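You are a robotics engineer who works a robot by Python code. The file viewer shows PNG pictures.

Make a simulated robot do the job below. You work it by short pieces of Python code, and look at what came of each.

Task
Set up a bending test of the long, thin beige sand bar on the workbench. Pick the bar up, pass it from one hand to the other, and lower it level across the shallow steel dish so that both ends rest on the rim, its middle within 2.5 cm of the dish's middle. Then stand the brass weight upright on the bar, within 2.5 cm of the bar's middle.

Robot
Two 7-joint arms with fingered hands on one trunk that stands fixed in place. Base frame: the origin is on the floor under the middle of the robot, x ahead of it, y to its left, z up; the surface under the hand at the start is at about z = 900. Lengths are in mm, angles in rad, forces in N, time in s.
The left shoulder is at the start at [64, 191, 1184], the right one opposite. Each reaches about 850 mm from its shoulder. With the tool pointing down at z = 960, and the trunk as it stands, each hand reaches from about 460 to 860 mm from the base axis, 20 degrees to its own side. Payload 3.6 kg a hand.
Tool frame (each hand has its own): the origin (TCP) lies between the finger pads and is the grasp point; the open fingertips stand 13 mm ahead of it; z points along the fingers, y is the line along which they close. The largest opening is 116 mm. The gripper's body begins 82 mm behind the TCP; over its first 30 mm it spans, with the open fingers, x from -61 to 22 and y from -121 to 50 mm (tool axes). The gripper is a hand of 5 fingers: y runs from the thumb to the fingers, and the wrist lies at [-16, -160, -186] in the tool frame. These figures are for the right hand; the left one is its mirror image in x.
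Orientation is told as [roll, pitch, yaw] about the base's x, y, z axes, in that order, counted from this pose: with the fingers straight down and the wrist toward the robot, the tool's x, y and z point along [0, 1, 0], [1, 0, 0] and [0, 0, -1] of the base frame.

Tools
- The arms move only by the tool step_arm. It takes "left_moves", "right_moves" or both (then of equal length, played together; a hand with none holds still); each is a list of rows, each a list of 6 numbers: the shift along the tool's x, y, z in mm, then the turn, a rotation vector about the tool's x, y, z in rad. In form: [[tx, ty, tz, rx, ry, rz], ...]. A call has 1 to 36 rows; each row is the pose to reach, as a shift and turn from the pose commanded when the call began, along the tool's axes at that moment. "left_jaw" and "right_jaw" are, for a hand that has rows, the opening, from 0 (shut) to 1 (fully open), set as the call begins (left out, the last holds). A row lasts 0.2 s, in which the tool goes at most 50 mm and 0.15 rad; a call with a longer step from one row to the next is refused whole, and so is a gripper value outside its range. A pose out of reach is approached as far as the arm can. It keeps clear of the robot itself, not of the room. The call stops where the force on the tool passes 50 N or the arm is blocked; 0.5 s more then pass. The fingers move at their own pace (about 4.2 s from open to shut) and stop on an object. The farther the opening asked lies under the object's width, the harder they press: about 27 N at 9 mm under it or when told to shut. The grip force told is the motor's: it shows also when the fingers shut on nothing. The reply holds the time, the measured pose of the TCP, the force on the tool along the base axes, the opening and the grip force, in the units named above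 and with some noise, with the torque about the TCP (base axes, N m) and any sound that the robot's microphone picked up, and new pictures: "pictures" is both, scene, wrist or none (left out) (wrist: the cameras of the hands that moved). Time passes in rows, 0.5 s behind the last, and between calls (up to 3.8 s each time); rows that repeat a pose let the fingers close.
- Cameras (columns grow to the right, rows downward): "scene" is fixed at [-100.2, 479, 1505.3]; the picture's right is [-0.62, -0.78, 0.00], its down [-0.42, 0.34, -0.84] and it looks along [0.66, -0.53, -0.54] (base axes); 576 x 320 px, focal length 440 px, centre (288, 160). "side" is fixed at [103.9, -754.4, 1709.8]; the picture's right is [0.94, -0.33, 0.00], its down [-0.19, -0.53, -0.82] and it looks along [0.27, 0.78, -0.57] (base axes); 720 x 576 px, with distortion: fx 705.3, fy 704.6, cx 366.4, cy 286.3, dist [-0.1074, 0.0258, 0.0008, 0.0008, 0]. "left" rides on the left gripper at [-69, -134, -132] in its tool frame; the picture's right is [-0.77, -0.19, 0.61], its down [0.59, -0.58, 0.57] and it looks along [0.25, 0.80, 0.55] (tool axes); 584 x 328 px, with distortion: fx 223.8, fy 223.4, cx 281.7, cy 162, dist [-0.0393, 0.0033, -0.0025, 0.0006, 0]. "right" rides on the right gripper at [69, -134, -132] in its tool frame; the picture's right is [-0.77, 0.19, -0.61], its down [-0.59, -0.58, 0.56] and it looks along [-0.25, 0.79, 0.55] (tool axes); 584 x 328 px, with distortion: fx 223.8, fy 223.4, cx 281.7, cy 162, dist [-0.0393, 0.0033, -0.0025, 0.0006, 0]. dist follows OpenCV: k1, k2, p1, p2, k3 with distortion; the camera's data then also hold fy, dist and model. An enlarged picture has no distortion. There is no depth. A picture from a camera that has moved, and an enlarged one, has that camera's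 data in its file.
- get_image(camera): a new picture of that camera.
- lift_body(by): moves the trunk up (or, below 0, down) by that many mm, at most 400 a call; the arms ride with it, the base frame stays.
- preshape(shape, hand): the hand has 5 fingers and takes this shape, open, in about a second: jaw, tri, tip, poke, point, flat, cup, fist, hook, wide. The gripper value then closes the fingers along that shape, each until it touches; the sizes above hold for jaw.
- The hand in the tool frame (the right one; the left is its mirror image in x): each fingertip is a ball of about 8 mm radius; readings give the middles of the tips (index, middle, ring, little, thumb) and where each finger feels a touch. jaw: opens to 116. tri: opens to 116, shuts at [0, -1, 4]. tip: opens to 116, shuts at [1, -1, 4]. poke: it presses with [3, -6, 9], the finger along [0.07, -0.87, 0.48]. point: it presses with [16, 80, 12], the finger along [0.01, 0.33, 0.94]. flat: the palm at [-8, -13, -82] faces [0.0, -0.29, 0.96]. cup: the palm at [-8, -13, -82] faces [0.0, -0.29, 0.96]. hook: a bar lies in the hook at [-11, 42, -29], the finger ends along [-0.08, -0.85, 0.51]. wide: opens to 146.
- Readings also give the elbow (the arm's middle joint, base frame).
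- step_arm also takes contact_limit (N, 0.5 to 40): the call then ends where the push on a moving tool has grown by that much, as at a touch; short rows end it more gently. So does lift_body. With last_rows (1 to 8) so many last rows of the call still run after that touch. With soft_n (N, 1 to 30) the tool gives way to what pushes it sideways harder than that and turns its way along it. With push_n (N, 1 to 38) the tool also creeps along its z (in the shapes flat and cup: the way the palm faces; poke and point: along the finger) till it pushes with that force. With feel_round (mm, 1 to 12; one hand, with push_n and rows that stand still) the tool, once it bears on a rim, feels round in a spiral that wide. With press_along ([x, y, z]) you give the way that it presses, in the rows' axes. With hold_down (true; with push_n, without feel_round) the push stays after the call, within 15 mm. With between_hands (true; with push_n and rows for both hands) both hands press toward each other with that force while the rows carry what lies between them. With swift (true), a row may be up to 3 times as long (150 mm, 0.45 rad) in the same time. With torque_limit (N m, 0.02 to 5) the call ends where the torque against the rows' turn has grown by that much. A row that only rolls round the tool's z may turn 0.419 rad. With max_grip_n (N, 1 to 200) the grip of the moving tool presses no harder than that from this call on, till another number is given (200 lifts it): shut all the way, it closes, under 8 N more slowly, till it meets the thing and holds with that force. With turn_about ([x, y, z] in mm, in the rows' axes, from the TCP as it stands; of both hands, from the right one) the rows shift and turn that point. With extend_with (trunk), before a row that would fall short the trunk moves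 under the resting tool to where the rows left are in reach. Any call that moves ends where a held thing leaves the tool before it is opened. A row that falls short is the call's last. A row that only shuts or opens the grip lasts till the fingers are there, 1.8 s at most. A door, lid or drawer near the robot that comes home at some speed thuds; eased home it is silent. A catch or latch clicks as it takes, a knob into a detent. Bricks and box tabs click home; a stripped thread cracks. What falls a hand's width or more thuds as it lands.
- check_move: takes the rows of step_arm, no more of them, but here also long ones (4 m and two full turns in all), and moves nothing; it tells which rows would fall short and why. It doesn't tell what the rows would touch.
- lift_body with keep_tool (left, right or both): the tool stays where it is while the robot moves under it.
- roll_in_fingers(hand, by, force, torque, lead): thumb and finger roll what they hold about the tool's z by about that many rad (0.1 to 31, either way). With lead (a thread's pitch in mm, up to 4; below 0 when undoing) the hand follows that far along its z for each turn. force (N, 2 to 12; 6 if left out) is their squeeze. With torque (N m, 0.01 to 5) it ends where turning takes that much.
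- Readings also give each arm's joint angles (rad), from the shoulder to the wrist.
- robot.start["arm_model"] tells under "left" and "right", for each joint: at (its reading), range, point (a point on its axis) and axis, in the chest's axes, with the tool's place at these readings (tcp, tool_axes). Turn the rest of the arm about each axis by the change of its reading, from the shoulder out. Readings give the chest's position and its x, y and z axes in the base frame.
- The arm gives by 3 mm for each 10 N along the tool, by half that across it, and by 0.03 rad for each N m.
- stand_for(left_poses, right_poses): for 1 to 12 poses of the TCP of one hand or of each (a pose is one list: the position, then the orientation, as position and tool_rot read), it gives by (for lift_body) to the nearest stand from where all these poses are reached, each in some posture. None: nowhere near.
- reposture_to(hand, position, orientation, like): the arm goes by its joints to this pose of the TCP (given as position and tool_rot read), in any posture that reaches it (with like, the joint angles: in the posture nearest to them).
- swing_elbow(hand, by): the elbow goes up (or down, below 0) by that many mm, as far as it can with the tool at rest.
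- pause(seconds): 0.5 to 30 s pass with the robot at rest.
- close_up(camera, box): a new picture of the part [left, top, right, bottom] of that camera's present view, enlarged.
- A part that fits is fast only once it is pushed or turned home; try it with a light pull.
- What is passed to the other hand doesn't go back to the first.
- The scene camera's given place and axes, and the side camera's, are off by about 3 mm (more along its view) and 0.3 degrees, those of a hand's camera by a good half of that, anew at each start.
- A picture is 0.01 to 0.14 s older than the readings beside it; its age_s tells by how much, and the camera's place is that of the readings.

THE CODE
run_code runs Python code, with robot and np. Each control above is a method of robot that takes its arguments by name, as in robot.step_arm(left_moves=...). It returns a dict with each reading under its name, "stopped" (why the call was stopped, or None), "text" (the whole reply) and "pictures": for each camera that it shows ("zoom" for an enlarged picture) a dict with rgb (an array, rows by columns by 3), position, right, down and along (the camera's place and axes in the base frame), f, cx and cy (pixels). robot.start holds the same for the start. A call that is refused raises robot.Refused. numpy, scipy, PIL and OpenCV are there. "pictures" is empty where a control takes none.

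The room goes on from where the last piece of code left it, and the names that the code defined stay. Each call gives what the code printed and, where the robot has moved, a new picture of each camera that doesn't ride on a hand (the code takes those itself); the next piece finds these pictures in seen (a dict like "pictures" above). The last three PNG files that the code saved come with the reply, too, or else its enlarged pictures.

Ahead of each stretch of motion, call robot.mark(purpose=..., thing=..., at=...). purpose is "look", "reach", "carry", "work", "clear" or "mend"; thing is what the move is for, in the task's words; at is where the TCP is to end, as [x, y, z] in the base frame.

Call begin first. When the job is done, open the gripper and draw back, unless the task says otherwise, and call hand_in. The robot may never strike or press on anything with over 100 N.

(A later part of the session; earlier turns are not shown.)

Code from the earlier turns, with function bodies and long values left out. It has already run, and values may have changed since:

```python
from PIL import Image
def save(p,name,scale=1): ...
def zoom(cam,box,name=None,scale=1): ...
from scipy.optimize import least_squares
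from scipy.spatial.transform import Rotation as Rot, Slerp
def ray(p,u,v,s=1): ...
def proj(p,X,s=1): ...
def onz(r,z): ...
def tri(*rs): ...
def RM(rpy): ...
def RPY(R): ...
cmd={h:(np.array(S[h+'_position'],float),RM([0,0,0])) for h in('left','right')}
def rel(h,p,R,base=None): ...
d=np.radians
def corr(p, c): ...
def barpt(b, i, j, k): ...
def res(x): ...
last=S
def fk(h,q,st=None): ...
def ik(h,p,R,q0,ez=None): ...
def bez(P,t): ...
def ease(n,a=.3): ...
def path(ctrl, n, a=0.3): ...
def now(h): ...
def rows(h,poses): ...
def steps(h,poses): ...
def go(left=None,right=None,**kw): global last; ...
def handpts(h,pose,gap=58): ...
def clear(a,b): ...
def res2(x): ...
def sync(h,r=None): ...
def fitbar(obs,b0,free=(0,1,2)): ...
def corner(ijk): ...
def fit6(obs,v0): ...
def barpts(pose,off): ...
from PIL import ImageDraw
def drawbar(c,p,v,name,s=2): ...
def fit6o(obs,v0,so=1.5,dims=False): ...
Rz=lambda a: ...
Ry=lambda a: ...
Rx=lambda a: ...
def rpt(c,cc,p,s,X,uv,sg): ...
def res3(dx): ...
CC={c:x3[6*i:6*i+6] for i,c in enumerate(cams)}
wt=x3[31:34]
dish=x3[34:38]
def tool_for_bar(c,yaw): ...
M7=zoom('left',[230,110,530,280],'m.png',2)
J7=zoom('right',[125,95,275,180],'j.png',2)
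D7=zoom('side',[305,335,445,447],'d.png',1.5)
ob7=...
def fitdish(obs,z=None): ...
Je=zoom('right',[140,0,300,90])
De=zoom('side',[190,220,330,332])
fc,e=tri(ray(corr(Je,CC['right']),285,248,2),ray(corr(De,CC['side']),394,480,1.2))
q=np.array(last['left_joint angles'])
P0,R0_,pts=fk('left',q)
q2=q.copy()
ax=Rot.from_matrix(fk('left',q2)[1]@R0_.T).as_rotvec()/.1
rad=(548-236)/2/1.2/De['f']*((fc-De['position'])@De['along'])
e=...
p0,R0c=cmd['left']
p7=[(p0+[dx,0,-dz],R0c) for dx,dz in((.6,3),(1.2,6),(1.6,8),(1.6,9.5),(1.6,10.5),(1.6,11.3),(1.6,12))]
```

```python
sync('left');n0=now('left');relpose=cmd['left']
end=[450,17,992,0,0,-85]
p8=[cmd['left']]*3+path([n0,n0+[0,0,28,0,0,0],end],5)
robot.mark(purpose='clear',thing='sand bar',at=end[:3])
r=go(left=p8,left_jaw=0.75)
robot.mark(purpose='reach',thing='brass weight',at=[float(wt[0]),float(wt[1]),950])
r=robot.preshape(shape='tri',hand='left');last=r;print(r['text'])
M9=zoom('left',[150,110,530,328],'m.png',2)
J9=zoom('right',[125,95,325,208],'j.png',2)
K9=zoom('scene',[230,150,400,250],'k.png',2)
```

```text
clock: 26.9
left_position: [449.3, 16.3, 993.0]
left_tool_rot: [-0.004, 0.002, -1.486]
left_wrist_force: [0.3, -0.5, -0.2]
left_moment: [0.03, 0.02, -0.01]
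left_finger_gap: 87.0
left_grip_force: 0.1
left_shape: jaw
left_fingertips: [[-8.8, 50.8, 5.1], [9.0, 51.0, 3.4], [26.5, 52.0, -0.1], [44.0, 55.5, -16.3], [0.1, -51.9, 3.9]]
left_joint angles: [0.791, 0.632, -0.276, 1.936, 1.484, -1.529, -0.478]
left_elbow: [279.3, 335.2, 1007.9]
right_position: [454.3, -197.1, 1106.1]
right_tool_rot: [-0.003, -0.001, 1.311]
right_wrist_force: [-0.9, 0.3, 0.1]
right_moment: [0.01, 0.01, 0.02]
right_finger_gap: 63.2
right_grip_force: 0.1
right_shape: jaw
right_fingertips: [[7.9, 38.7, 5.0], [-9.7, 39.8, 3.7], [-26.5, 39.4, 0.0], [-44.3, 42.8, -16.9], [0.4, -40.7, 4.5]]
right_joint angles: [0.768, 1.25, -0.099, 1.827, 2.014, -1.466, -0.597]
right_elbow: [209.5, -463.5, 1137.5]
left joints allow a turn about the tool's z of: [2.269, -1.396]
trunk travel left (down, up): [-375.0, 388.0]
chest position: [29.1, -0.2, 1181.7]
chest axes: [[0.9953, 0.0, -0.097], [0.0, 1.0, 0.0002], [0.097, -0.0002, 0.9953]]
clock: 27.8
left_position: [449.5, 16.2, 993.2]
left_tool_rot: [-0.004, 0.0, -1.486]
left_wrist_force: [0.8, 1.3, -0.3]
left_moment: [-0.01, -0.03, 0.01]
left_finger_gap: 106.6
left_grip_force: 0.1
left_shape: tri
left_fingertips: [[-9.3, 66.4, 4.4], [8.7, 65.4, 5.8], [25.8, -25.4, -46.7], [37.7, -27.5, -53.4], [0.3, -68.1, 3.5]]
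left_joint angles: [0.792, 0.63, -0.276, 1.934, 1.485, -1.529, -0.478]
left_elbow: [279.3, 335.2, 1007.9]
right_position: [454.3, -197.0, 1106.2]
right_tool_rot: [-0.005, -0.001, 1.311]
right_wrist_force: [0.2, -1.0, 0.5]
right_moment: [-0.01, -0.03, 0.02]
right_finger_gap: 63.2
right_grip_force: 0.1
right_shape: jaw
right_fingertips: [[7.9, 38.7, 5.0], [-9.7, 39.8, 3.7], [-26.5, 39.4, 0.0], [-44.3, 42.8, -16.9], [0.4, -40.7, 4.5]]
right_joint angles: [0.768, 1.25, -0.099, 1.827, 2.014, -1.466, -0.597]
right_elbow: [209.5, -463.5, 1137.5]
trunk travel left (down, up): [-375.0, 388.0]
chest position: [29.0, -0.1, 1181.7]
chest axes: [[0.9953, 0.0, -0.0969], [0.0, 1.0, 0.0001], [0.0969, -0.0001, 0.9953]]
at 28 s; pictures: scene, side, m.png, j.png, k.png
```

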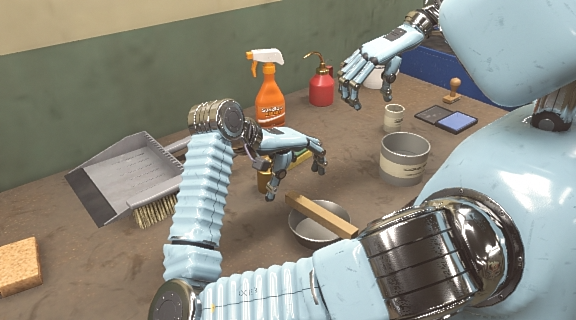

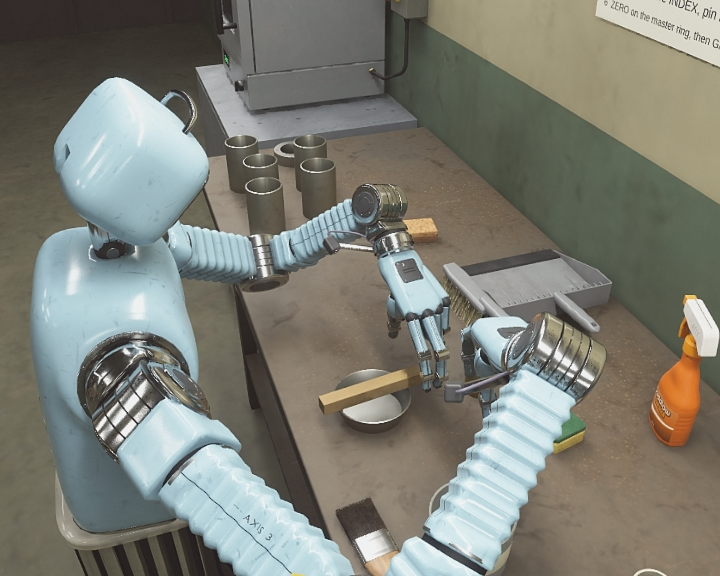

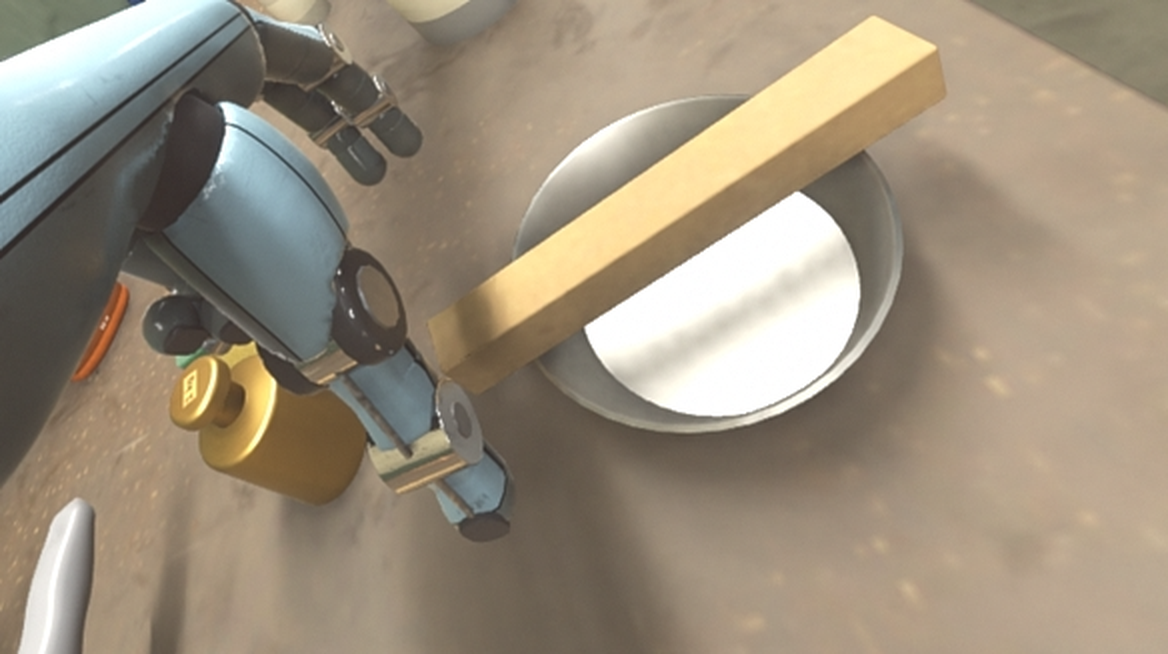

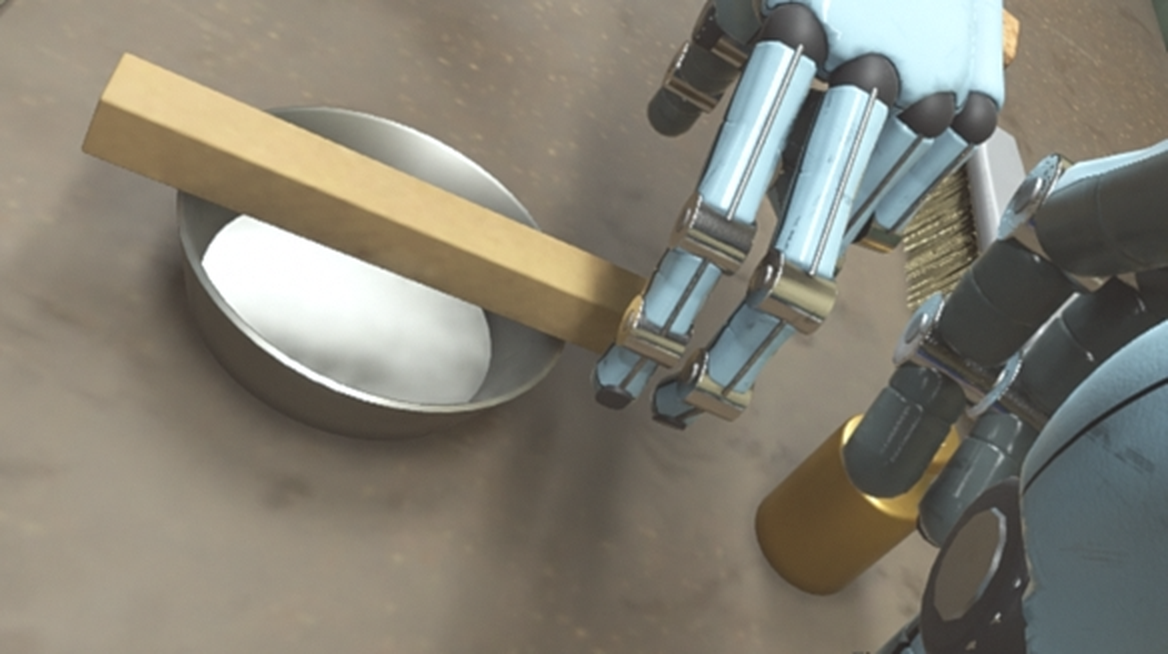

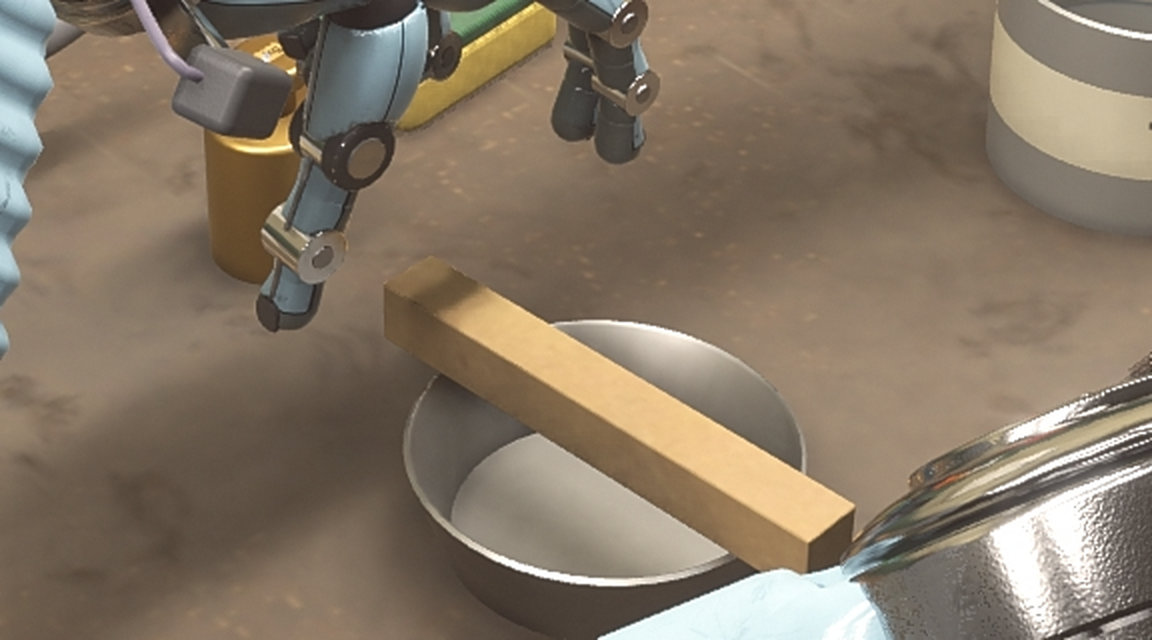

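```python
ob9=[('left',M9,2,(1,-1,1),(873,14)),('left',M9,2,(1,1,1),(938,49)),('left',M9,2,(1,1,0),(946,96)),('left',M9,2,(-1,-1,1),(427,320)),('left',M9,2,(-1,1,1),(442,373)),('left',M9,2,(-1,1,0),(476,397)),
('scene',K9,2,(1,1,1),(808,543)),('scene',K9,2,(1,-1,1),(856,506)),('scene',K9,2,(-1,1,1),(384,285)),('scene',K9,2,(-1,-1,1),(432,255)),('scene',K9,2,(-1,1,0),(386,337)),
('right',J9,2,(1,1,1),(126,52)),('right',J9,2,(1,-1,1),(101,100)),('right',J9,2,(1,-1,0),(82,150))]
v9=fit6o(ob9,np.r_[381,13,945,0,0,d(96)])
print(onz(ray(corr(M9,CC['left']),190,389,2),wt[2]),wt)
wn=onz(ray(corr(M9,CC['left']),190,389,2),wt[2])
assert np.linalg.norm(wn-wt)<5
sync('left');n0=now('left')
W=np.r_[wt[:2],950.5,0,0,-84]
p9=path([n0,W+[-25,0,55,0,0,0],W+[0,0,55,0,0,0],W+[0,0,35,0,0,0],W],10)
for p in p9:print(p[0])
ck=robot.check_move(left_moves=rows('left',p9))['text'];assert 'every row' in ck,ck
robot.mark(purpose='reach',thing='brass weight',at=[float(a) for a in W[:3]])
r=go(left=p9,left_jaw=0.68)
M10=zoom('left',[170,130,400,290],'m.png',2)
K10=zoom('scene',[220,148,316,202],'k.png',2)
J10=zoom('right',[210,130,350,210],'j.png',2)
```

```text
[382.29  13.21 945.97] [ 0.03  0.22 95.81] dims [171.8  22.   21. ] ['left', 'right', 'scene'] [-0.32 -0.15 -0.68 -0.02 -0.8  -0.01] rms 0.24317194373713696
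[566.87   3.   981.36] [567.72   1.18 981.36]
[454.56  15.39 993.86]
[468.39  13.22 995.63]
[487.34  10.38 997.85]
[507.02   7.61 999.71]
[ 526.81    5.06 1000.6 ]
[546.54   2.84 998.87]
[562.82   1.43 988.4 ]
[567.35   1.19 969.81]
[567.72   1.18 955.68]
[567.72   1.18 950.5 ]
clock: 30.9
left_position: [567.9, 2.6, 951.4]
left_tool_rot: [0.006, 0.003, -1.467]
left_wrist_force: [0.1, 0.4, -0.4]
left_moment: [0.01, 0.03, 0.01]
left_finger_gap: 80.3
left_grip_force: 0.0
left_shape: tri
left_fingertips: [[-9.0, 47.2, 5.1], [8.7, 47.2, 4.5], [26.0, -25.7, -50.3], [36.6, -29.3, -60.5], [-0.3, -49.0, 5.4]]
left_joint angles: [0.983, 0.503, -0.365, 1.361, 1.431, -1.445, -0.824]
left_elbow: [323.5, 284.3, 1036.7]
right_position: [454.3, -197.0, 1106.1]
right_tool_rot: [-0.005, -0.001, 1.311]
right_wrist_force: [-0.2, -0.1, -0.1]
right_moment: [-0.01, -0.01, 0.0]
right_finger_gap: 63.2
right_grip_force: 0.0
right_shape: jaw
right_fingertips: [[7.9, 38.7, 5.0], [-9.7, 39.8, 3.7], [-26.5, 39.4, 0.0], [-44.3, 42.8, -16.9], [0.4, -40.7, 4.5]]
right_joint angles: [0.768, 1.25, -0.099, 1.827, 2.014, -1.466, -0.597]
right_elbow: [209.5, -463.5, 1137.5]
left joints allow a turn about the tool's z of: [0.524, -2.094]
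trunk travel left (down, up): [-375.0, 388.0]
chest position: [29.0, -0.2, 1181.7]
chest axes: [[0.9953, 0.0, -0.0969], [0.0, 1.0, 0.0002], [0.0969, -0.0002, 0.9953]]
at 31 s; pictures: scene, side, m.png, k.png, j.png
```

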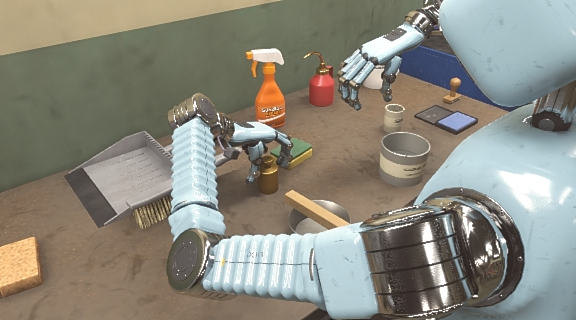

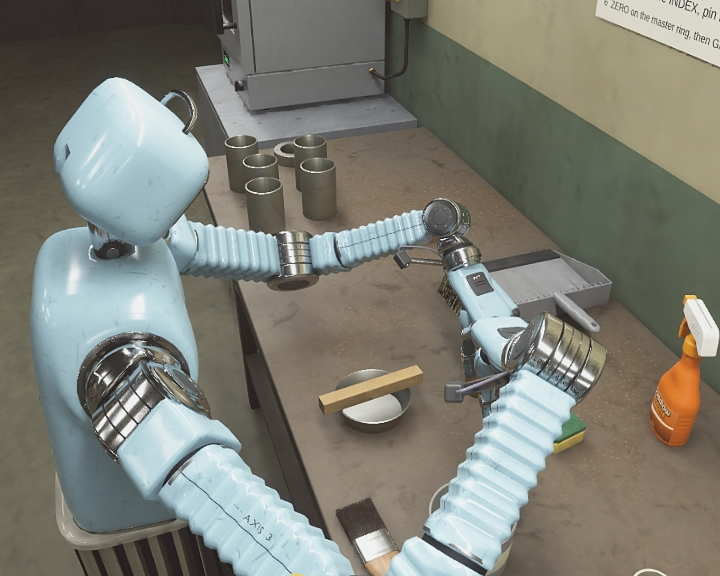

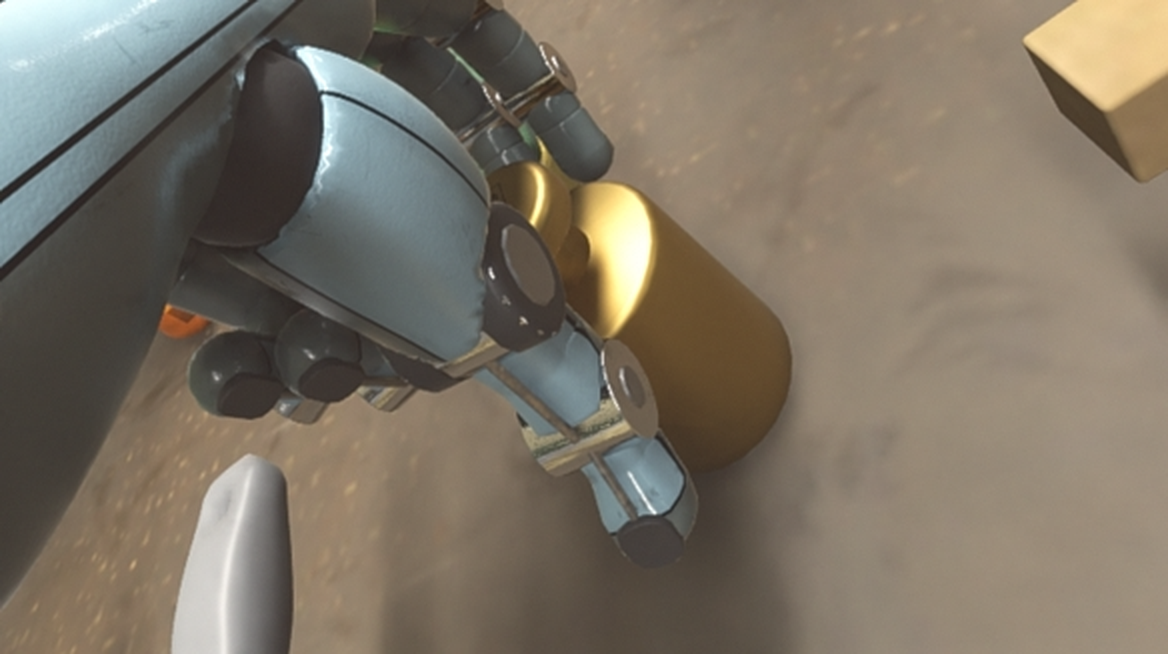

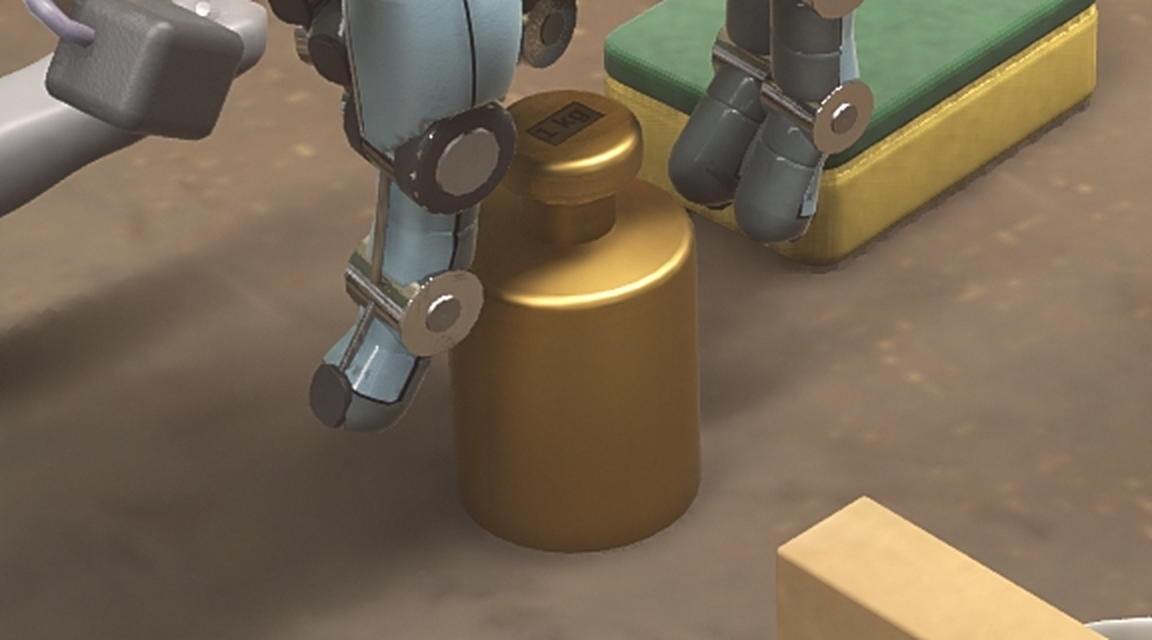

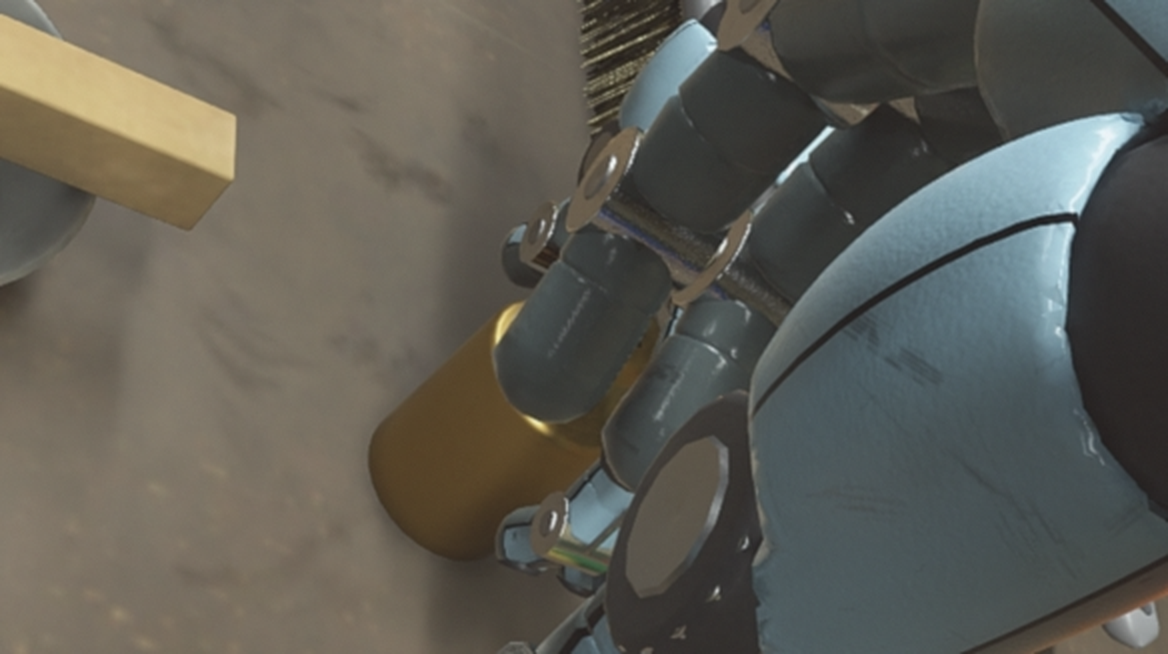

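```python
sync('left')
robot.mark(purpose='reach',thing='brass weight',at=[float(a) for a in cmd['left'][0]])
r=go(left=[cmd['left']],left_jaw=0,max_grip_n=35)
def drawcyl(c,p,base,axis,name,s=2):
    im=Image.fromarray(p['rgb'].astype(np.uint8));im=im.resize((int(im.width*s),int(im.height*s)),Image.LANCZOS);dr=ImageDraw.Draw(im)
    q=corr(p,CC[c]);axis=np.array(axis,float);axis/=np.linalg.norm(axis);e1=np.cross(axis,[0,1,0]);e1/=np.linalg.norm(e1);e2=np.cross(axis,e1)
    for h,rr in((1,23.8),(57,23.8),(78,14.4)):
        a=np.linspace(0,2*np.pi,40)
        for uv in proj(q,np.array(base)+h*axis+rr*(np.outer(np.cos(a),e1)+np.outer(np.sin(a),e2)),s): dr.ellipse([uv[0]-1.5,uv[1]-1.5,uv[0]+1.5,uv[1]+1.5],fill='red')
    im.save(name)
M11=zoom('left',[170,130,400,290]);K11=zoom('scene',[220,148,316,202])
drawcyl('left',M11,[wt[0],wt[1],900.4],[0,0,1],'m.png');drawcyl('scene',K11,[wt[0],wt[1],900.4],[0,0,1],'k.png')
```

```text
clock: 33.0
left_position: [569.0, 3.2, 951.5]
left_tool_rot: [0.006, 0.001, -1.466]
left_wrist_force: [0.8, 2.7, 0.0]
left_mean force: [-0.1, 0.71, 0.05]
left_moment: [-0.16, 0.01, -0.01]
left_finger_gap: 45.1
left_grip_force: 26.7
left_shape: tri
left_fingertips: [[-10.2, 30.2, 4.6], [9.0, 28.2, 4.2], [25.2, -27.6, -56.9], [36.3, -28.3, -65.8], [0.2, -30.8, 5.2]]
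left_touch: [[-7.8, 25.9, 4.6], [7.4, 25.2, 3.9], -, -, [-1.9, -21.1, -6.0]]
left_joint angles: [0.981, 0.504, -0.363, 1.361, 1.433, -1.445, -0.826]
left_elbow: [325.4, 284.4, 1035.4]
right_position: [454.4, -196.6, 1106.2]
right_tool_rot: [-0.005, -0.001, 1.311]
right_wrist_force: [0.1, -0.7, 0.0]
right_mean force: [0.02, 0.07, 0.16]
right_moment: [0.0, 0.03, 0.04]
right_finger_gap: 63.2
right_grip_force: 0.1
right_shape: jaw
right_fingertips: [[7.9, 38.7, 5.0], [-9.7, 39.8, 3.7], [-26.5, 39.4, 0.0], [-44.3, 42.8, -16.9], [0.4, -40.7, 4.5]]
right_joint angles: [0.768, 1.25, -0.099, 1.827, 2.014, -1.466, -0.597]
right_elbow: [209.5, -463.5, 1137.5]
left joints allow a turn about the tool's z of: [0.524, -2.094]
trunk travel left (down, up): [-375.0, 388.0]
chest position: [29.0, 0.1, 1181.7]
chest axes: [[0.9953, 0.0004, -0.0969], [-0.0005, 1.0, -0.0001], [0.0969, 0.0001, 0.9953]]
at 33 s; pictures: scene, side, m.png, k.png
```

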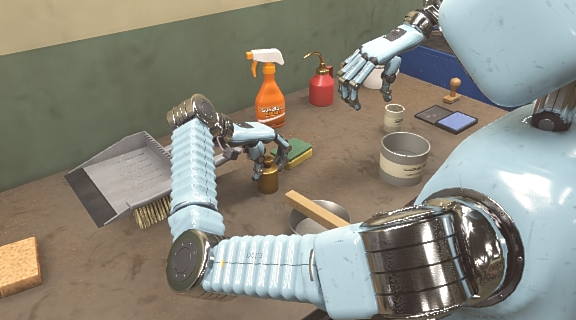

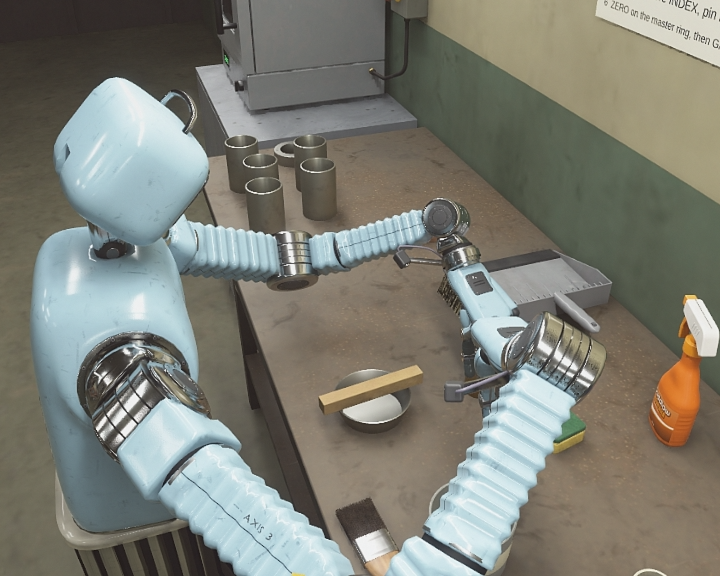

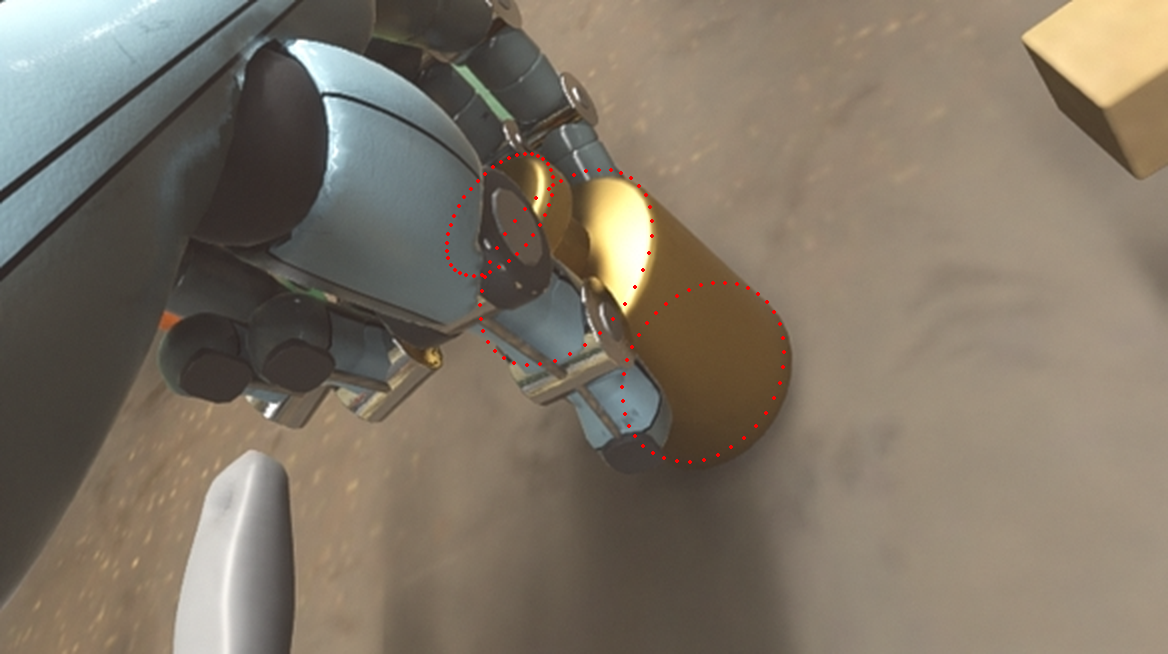

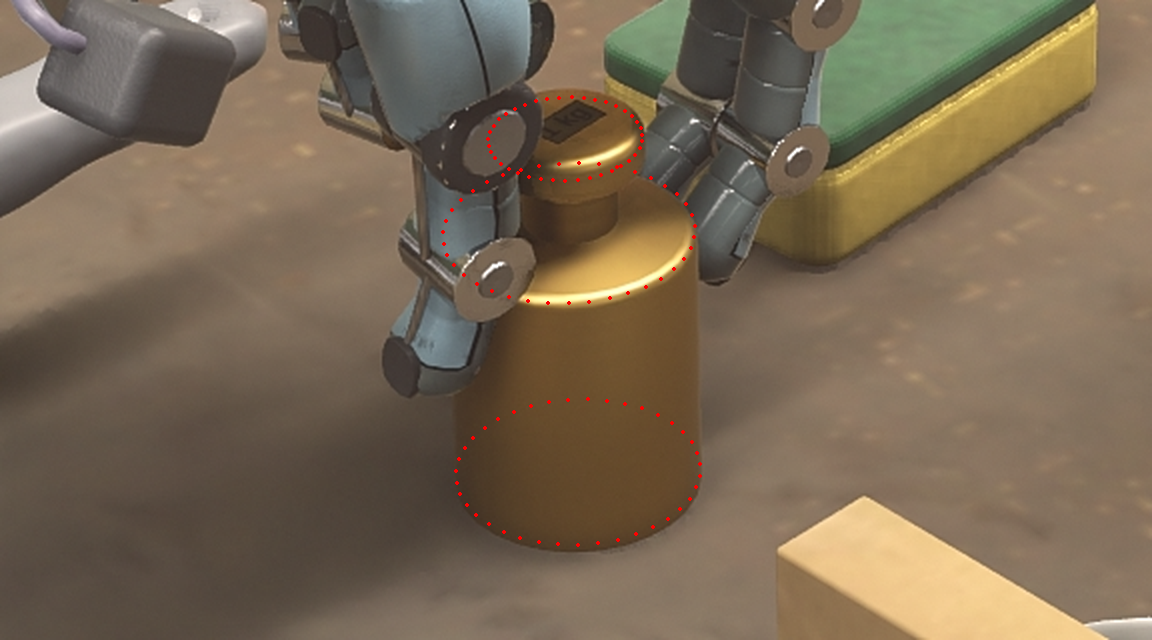

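```python
sync('left');n0=now('left');gW=cmd['left']
p10=path([n0,n0+[-2,0,16,0,0,0]],3)
robot.mark(purpose='carry',thing='brass weight',at=[float(v9[0]),float(v9[1]),1008])
r=go(left=p10)
M12=zoom('left',[170,130,400,290],'m.png',2);K12=zoom('scene',[220,142,316,196],'k.png',2)
```

```text
clock: 34.3
left_position: [568.0, 1.0, 968.1]
left_tool_rot: [0.006, 0.004, -1.467]
left_wrist_force: [0.3, 0.1, -10.2]
left_moment: [-0.02, -0.03, 0.01]
left_finger_gap: 45.2
left_grip_force: 26.9
left_shape: tri
left_fingertips: [[-8.1, 29.8, 4.4], [9.2, 30.2, 4.4], [25.7, -26.3, -65.2], [37.2, -26.8, -72.5], [0.7, -29.8, 5.3]]
left_touch: [[-7.0, 26.5, 5.2], [7.3, 26.1, 5.3], -, -, [-1.8, -21.1, -5.5]]
left_joint angles: [1.007, 0.511, -0.358, 1.377, 1.438, -1.466, -0.791]
left_elbow: [330.3, 285.5, 1045.3]
right_position: [454.5, -196.4, 1105.6]
right_tool_rot: [-0.003, -0.001, 1.311]
right_wrist_force: [-0.2, 0.5, 0.0]
right_moment: [-0.02, -0.03, -0.02]
right_finger_gap: 63.2
right_grip_force: 0.1
right_shape: jaw
right_fingertips: [[7.9, 38.7, 5.0], [-9.7, 39.8, 3.7], [-26.5, 39.4, 0.0], [-44.3, 42.8, -16.9], [0.4, -40.7, 4.5]]
right_joint angles: [0.77, 1.25, -0.101, 1.826, 2.014, -1.466, -0.597]
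right_elbow: [209.5, -463.5, 1137.5]
left joints allow a turn about the tool's z of: [0.524, -1.745]
trunk travel left (down, up): [-375.0, 388.0]
chest position: [31.0, -0.2, 1181.7]
chest axes: [[0.9952, -0.0003, -0.0977], [0.0004, 1.0, 0.0002], [0.0977, -0.0002, 0.9952]]
at 34 s; pictures: scene, side, m.png, k.png
```

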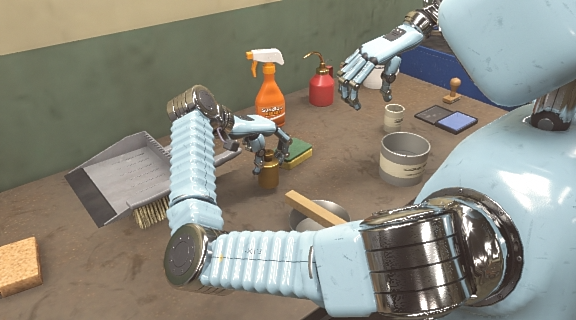

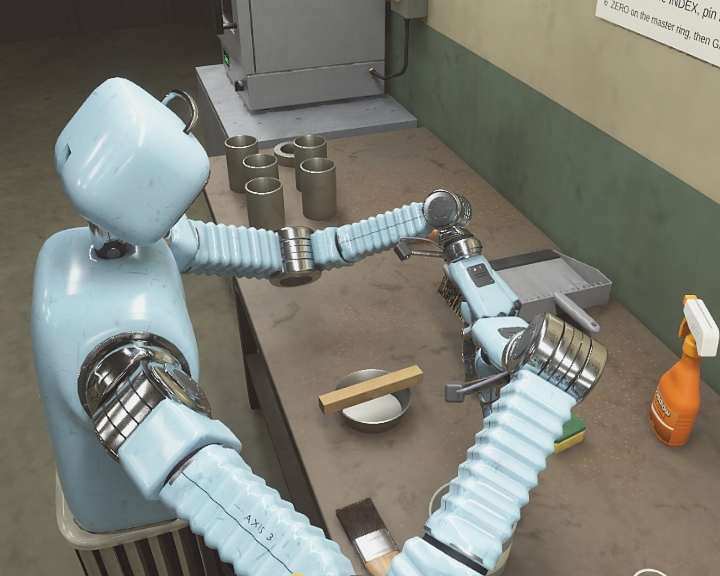

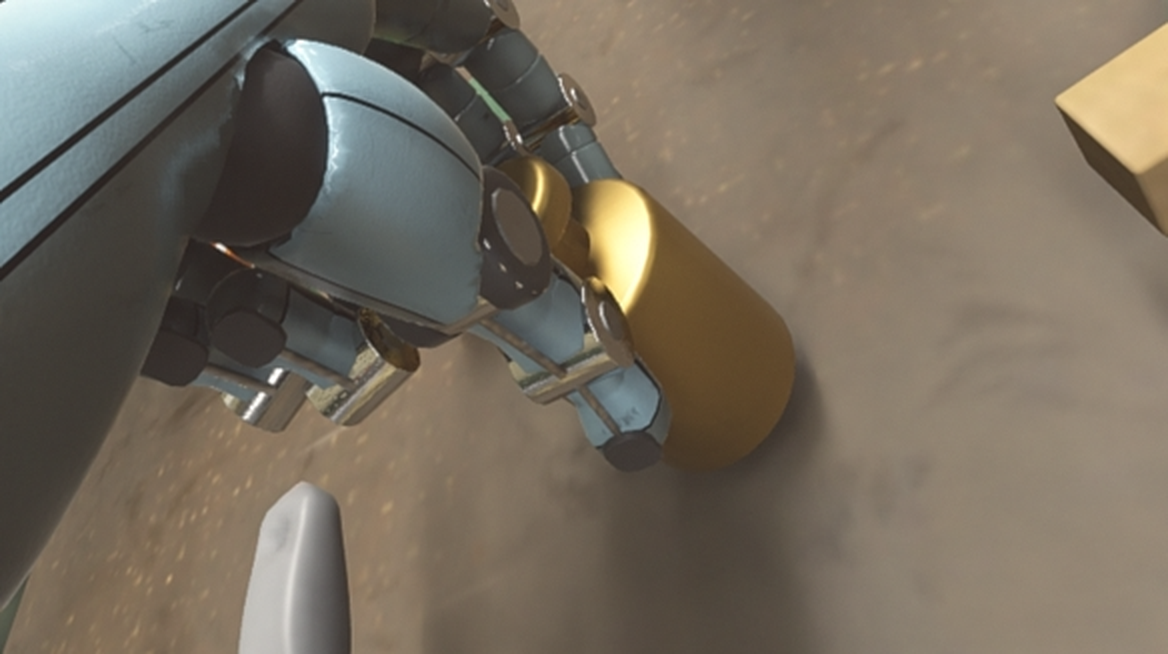

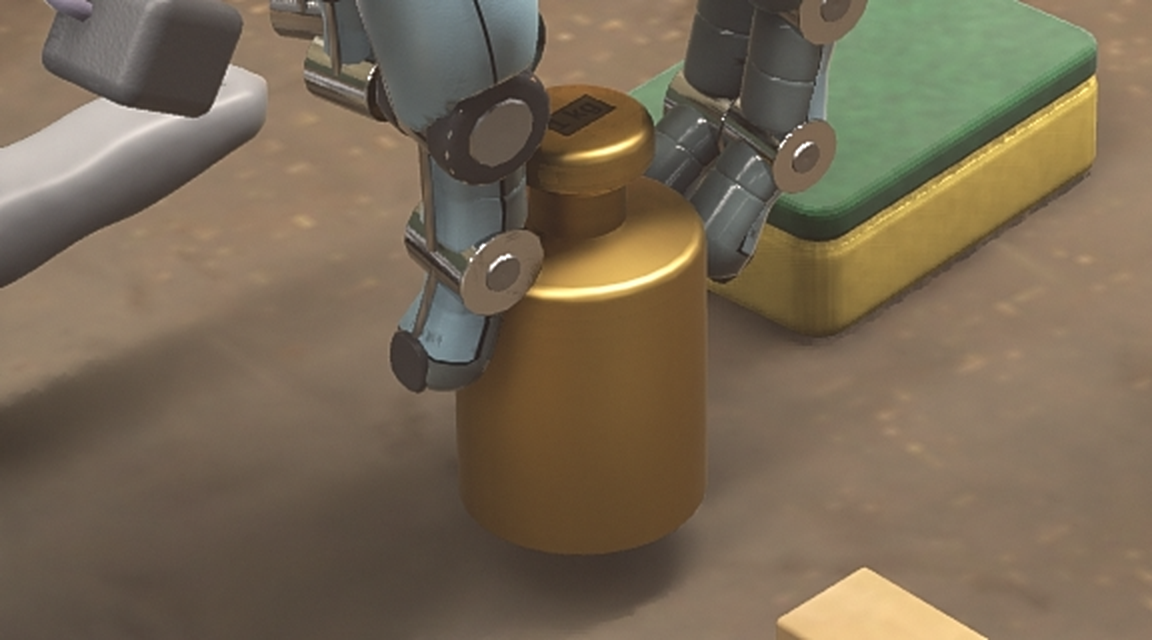

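```python
sync('left');n0=now('left')
T=np.r_[v9[0]+.5,v9[1]+1.3,1017,0,0,-84]
p11=path([n0,n0+[-8,0,85,0,0,0],[480,8,1045,0,0,-84],T+[5,0,28,0,0,0],T],14)
for p in p11:print(p[0])
ck=robot.check_move(left_moves=rows('left',p11))['text'];assert 'every row' in ck,ck
assert all(p[0][2]>1016 for p in p11 if p[0][0]<515)
robot.mark(purpose='carry',thing='brass weight',at=[float(T[0]),float(T[1]),1008])
r=go(left=p11)
M13=zoom('left',[200,110,500,290],'m.png',2)
J13=zoom('right',[115,80,285,176],'j.png',2)
K13=zoom('scene',[250,155,390,240],'k.png',2)
D13=zoom('side',[305,325,445,437])
```

```text
[567.57   1.01 972.  ]
[565.53   1.09 983.02]
[559.75   1.46 998.92]
[ 547.84    2.33 1015.31]
[ 530.78    3.63 1027.49]
[ 511.19    5.16 1035.  ]
[ 490.59    6.75 1039.1 ]
[ 469.64    8.36 1040.78]
[ 448.63    9.95 1040.58]
[ 427.7    11.49 1038.6 ]
[ 407.81   12.92 1034.57]
[ 392.13   13.98 1028.29]
[ 384.09   14.46 1020.68]
[ 382.79   14.51 1017.  ]
clock: 37.3
left_position: [381.4, 15.1, 1016.1]
left_tool_rot: [0.001, -0.001, -1.466]
left_wrist_force: [-0.5, 0.3, -9.0]
left_moment: [0.04, -0.03, 0.01]
left_finger_gap: 45.2
left_grip_force: 27.1
left_shape: tri
left_fingertips: [[-8.1, 29.8, 4.4], [9.2, 30.2, 4.4], [26.2, -25.0, -65.8], [37.2, -26.8, -72.5], [0.7, -29.8, 5.3]]
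left_touch: [[-7.3, 25.5, 4.7], [8.1, 24.6, 4.7], -, -, [-1.7, -20.6, -4.9]]
left_joint angles: [0.731, 0.668, -0.222, 2.225, 1.497, -1.557, -0.244]
left_elbow: [264.4, 351.9, 1007.5]
right_position: [454.2, -196.4, 1105.7]
right_tool_rot: [-0.003, -0.001, 1.311]
right_wrist_force: [1.0, 1.4, -0.6]
right_moment: [0.02, 0.03, 0.0]
right_finger_gap: 63.2
right_grip_force: 0.0
right_shape: jaw
right_fingertips: [[7.9, 38.7, 5.0], [-9.7, 39.8, 3.7], [-26.5, 39.4, 0.0], [-44.3, 42.8, -16.9], [0.4, -40.7, 4.5]]
right_joint angles: [0.768, 1.25, -0.099, 1.827, 2.014, -1.466, -0.597]
right_elbow: [209.5, -463.5, 1137.5]
left joints allow a turn about the tool's z of: [2.443, -0.524]
trunk travel left (down, up): [-375.0, 388.0]
chest position: [30.6, -0.1, 1181.9]
chest axes: [[0.9953, 0.0, -0.0972], [0.0, 1.0, 0.0001], [0.0972, -0.0001, 0.9953]]
at 37 s; pictures: scene, side, m.png, j.png, k.png
```

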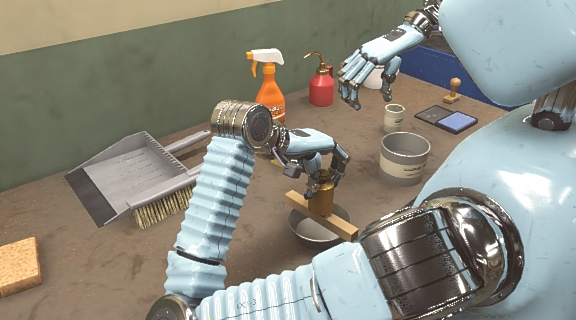

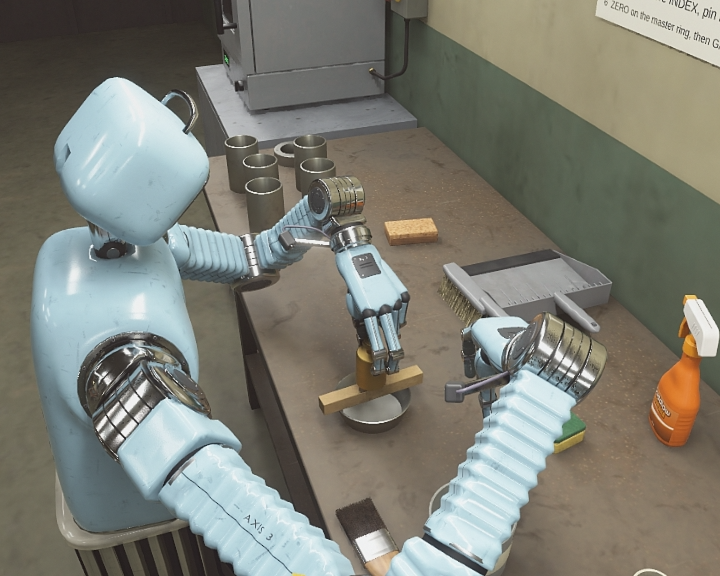

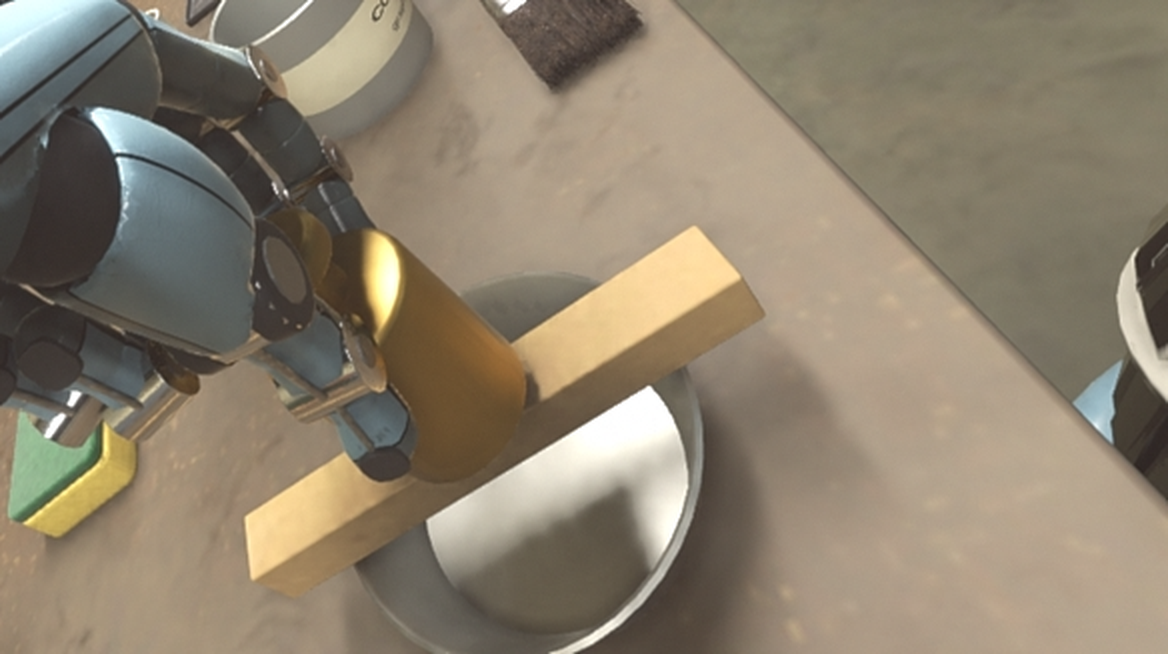

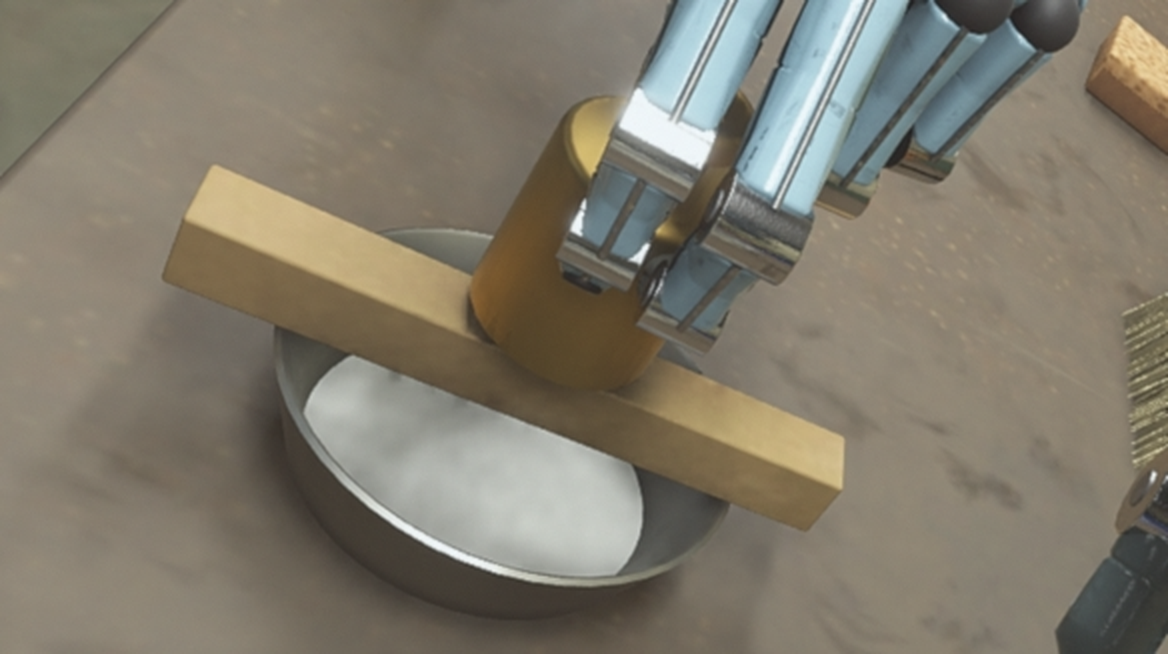

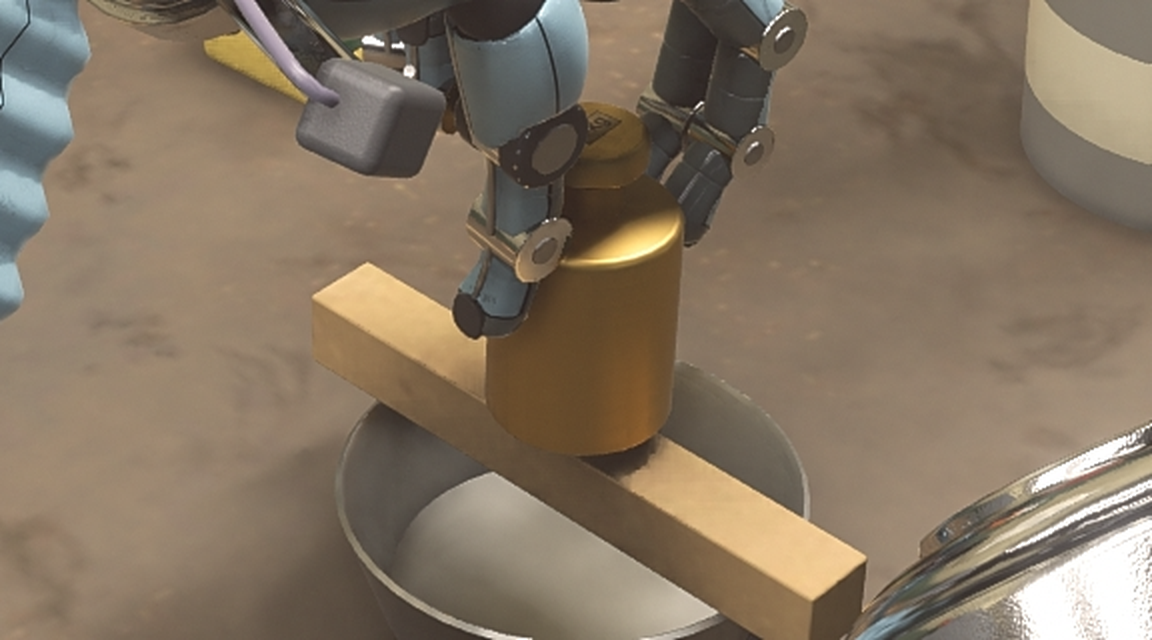

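```python
def anchored(c,p,s,pts,v):
    q=corr(p,CC[c]);dd=np.mean([np.array(uv)-proj(q,v[:3]+RM(v[3:])@corner(ijk),s)[0] for ijk,uv in pts],axis=0)
    q['cx']+=dd[0]/s;q['cy']+=dd[1]/s;print(c,'anchor px',dd);return q
qL=anchored('left',M13,2,[((1,-1,1),(695,224)),((1,1,1),(742,277)),((1,1,0),(766,315)),((-1,-1,1),(244,517)),((-1,1,1),(251,581)),((-1,1,0),(295,599))],v9)
qR=anchored('right',J13,2,[((1,1,1),(214,164)),((1,-1,1),(184,219)),((1,-1,0),(161,279)),((-1,1,1),(845,438)),((-1,-1,1),(843,489)),((-1,-1,0),(806,531))],v9)
qS=anchored('scene',K13,2,[((1,1,1),(811,603)),((1,-1,1),(867,558)),((-1,1,1),(311,297)),((-1,-1,1),(367,262)),((-1,1,0),(314,359))],v9)
def fitcyl(obs,b0):
    def f(w):
        b=np.array(b0)+w[:3];ax=np.r_[w[3:5],1];ax/=np.linalg.norm(ax);r=[]
        for q,s,side,bot in obs:
            for uv in side:
                o,dd=ray(q,*uv,s);n=np.cross(dd,ax);r.append(abs((o-b)@n)/np.linalg.norm(n)-23.8)
            for uv in bot:
                o,dd=ray(q,*uv,s);c=b+.7*ax;X=o+dd*((c-o)@ax)/(dd@ax);r.append(np.linalg.norm(X-c)-23.7)
        return r
    o=least_squares(f,np.zeros(5),x_scale='jac');b=np.array(b0)+o.x[:3]
    print('base',b,'tilt',np.degrees(o.x[3:]),'rms',np.std(o.fun),'in bar frame',RM(v9[3:]).T@(b-v9[:3]));return b,o.x[3:]
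wb,tl=fitcyl([(qL,2,[(410,251),(460,296),(505,337)],[(526,380),(520,420),(495,458),(460,480),(425,481)]),
(qR,2,[(556,132),(520,193),(480,262),(748,125)],[(469,295),(485,333),(530,371),(590,390),(630,384),(655,358)]),
(qS,2,[(683,240),(678,320),(673,385),(487,345),(485,385)],[(495,420),(530,446),(585,456),(635,446),(665,421)])],[381,14,965])
drawcyl('side',D13,wb,np.r_[tl,1],'d.png',1.5)
```

```text
left anchor px [ 0.49 -0.92]
right anchor px [ 2.15 -0.84]
scene anchor px [2.08 0.34]
base [382.64  11.44 963.79] tilt [-5.53  5.89] rms 1.5505461283231903 in bar frame [ -0.16  -1.86 -17.82]
at 37 s; pictures: d.png
```

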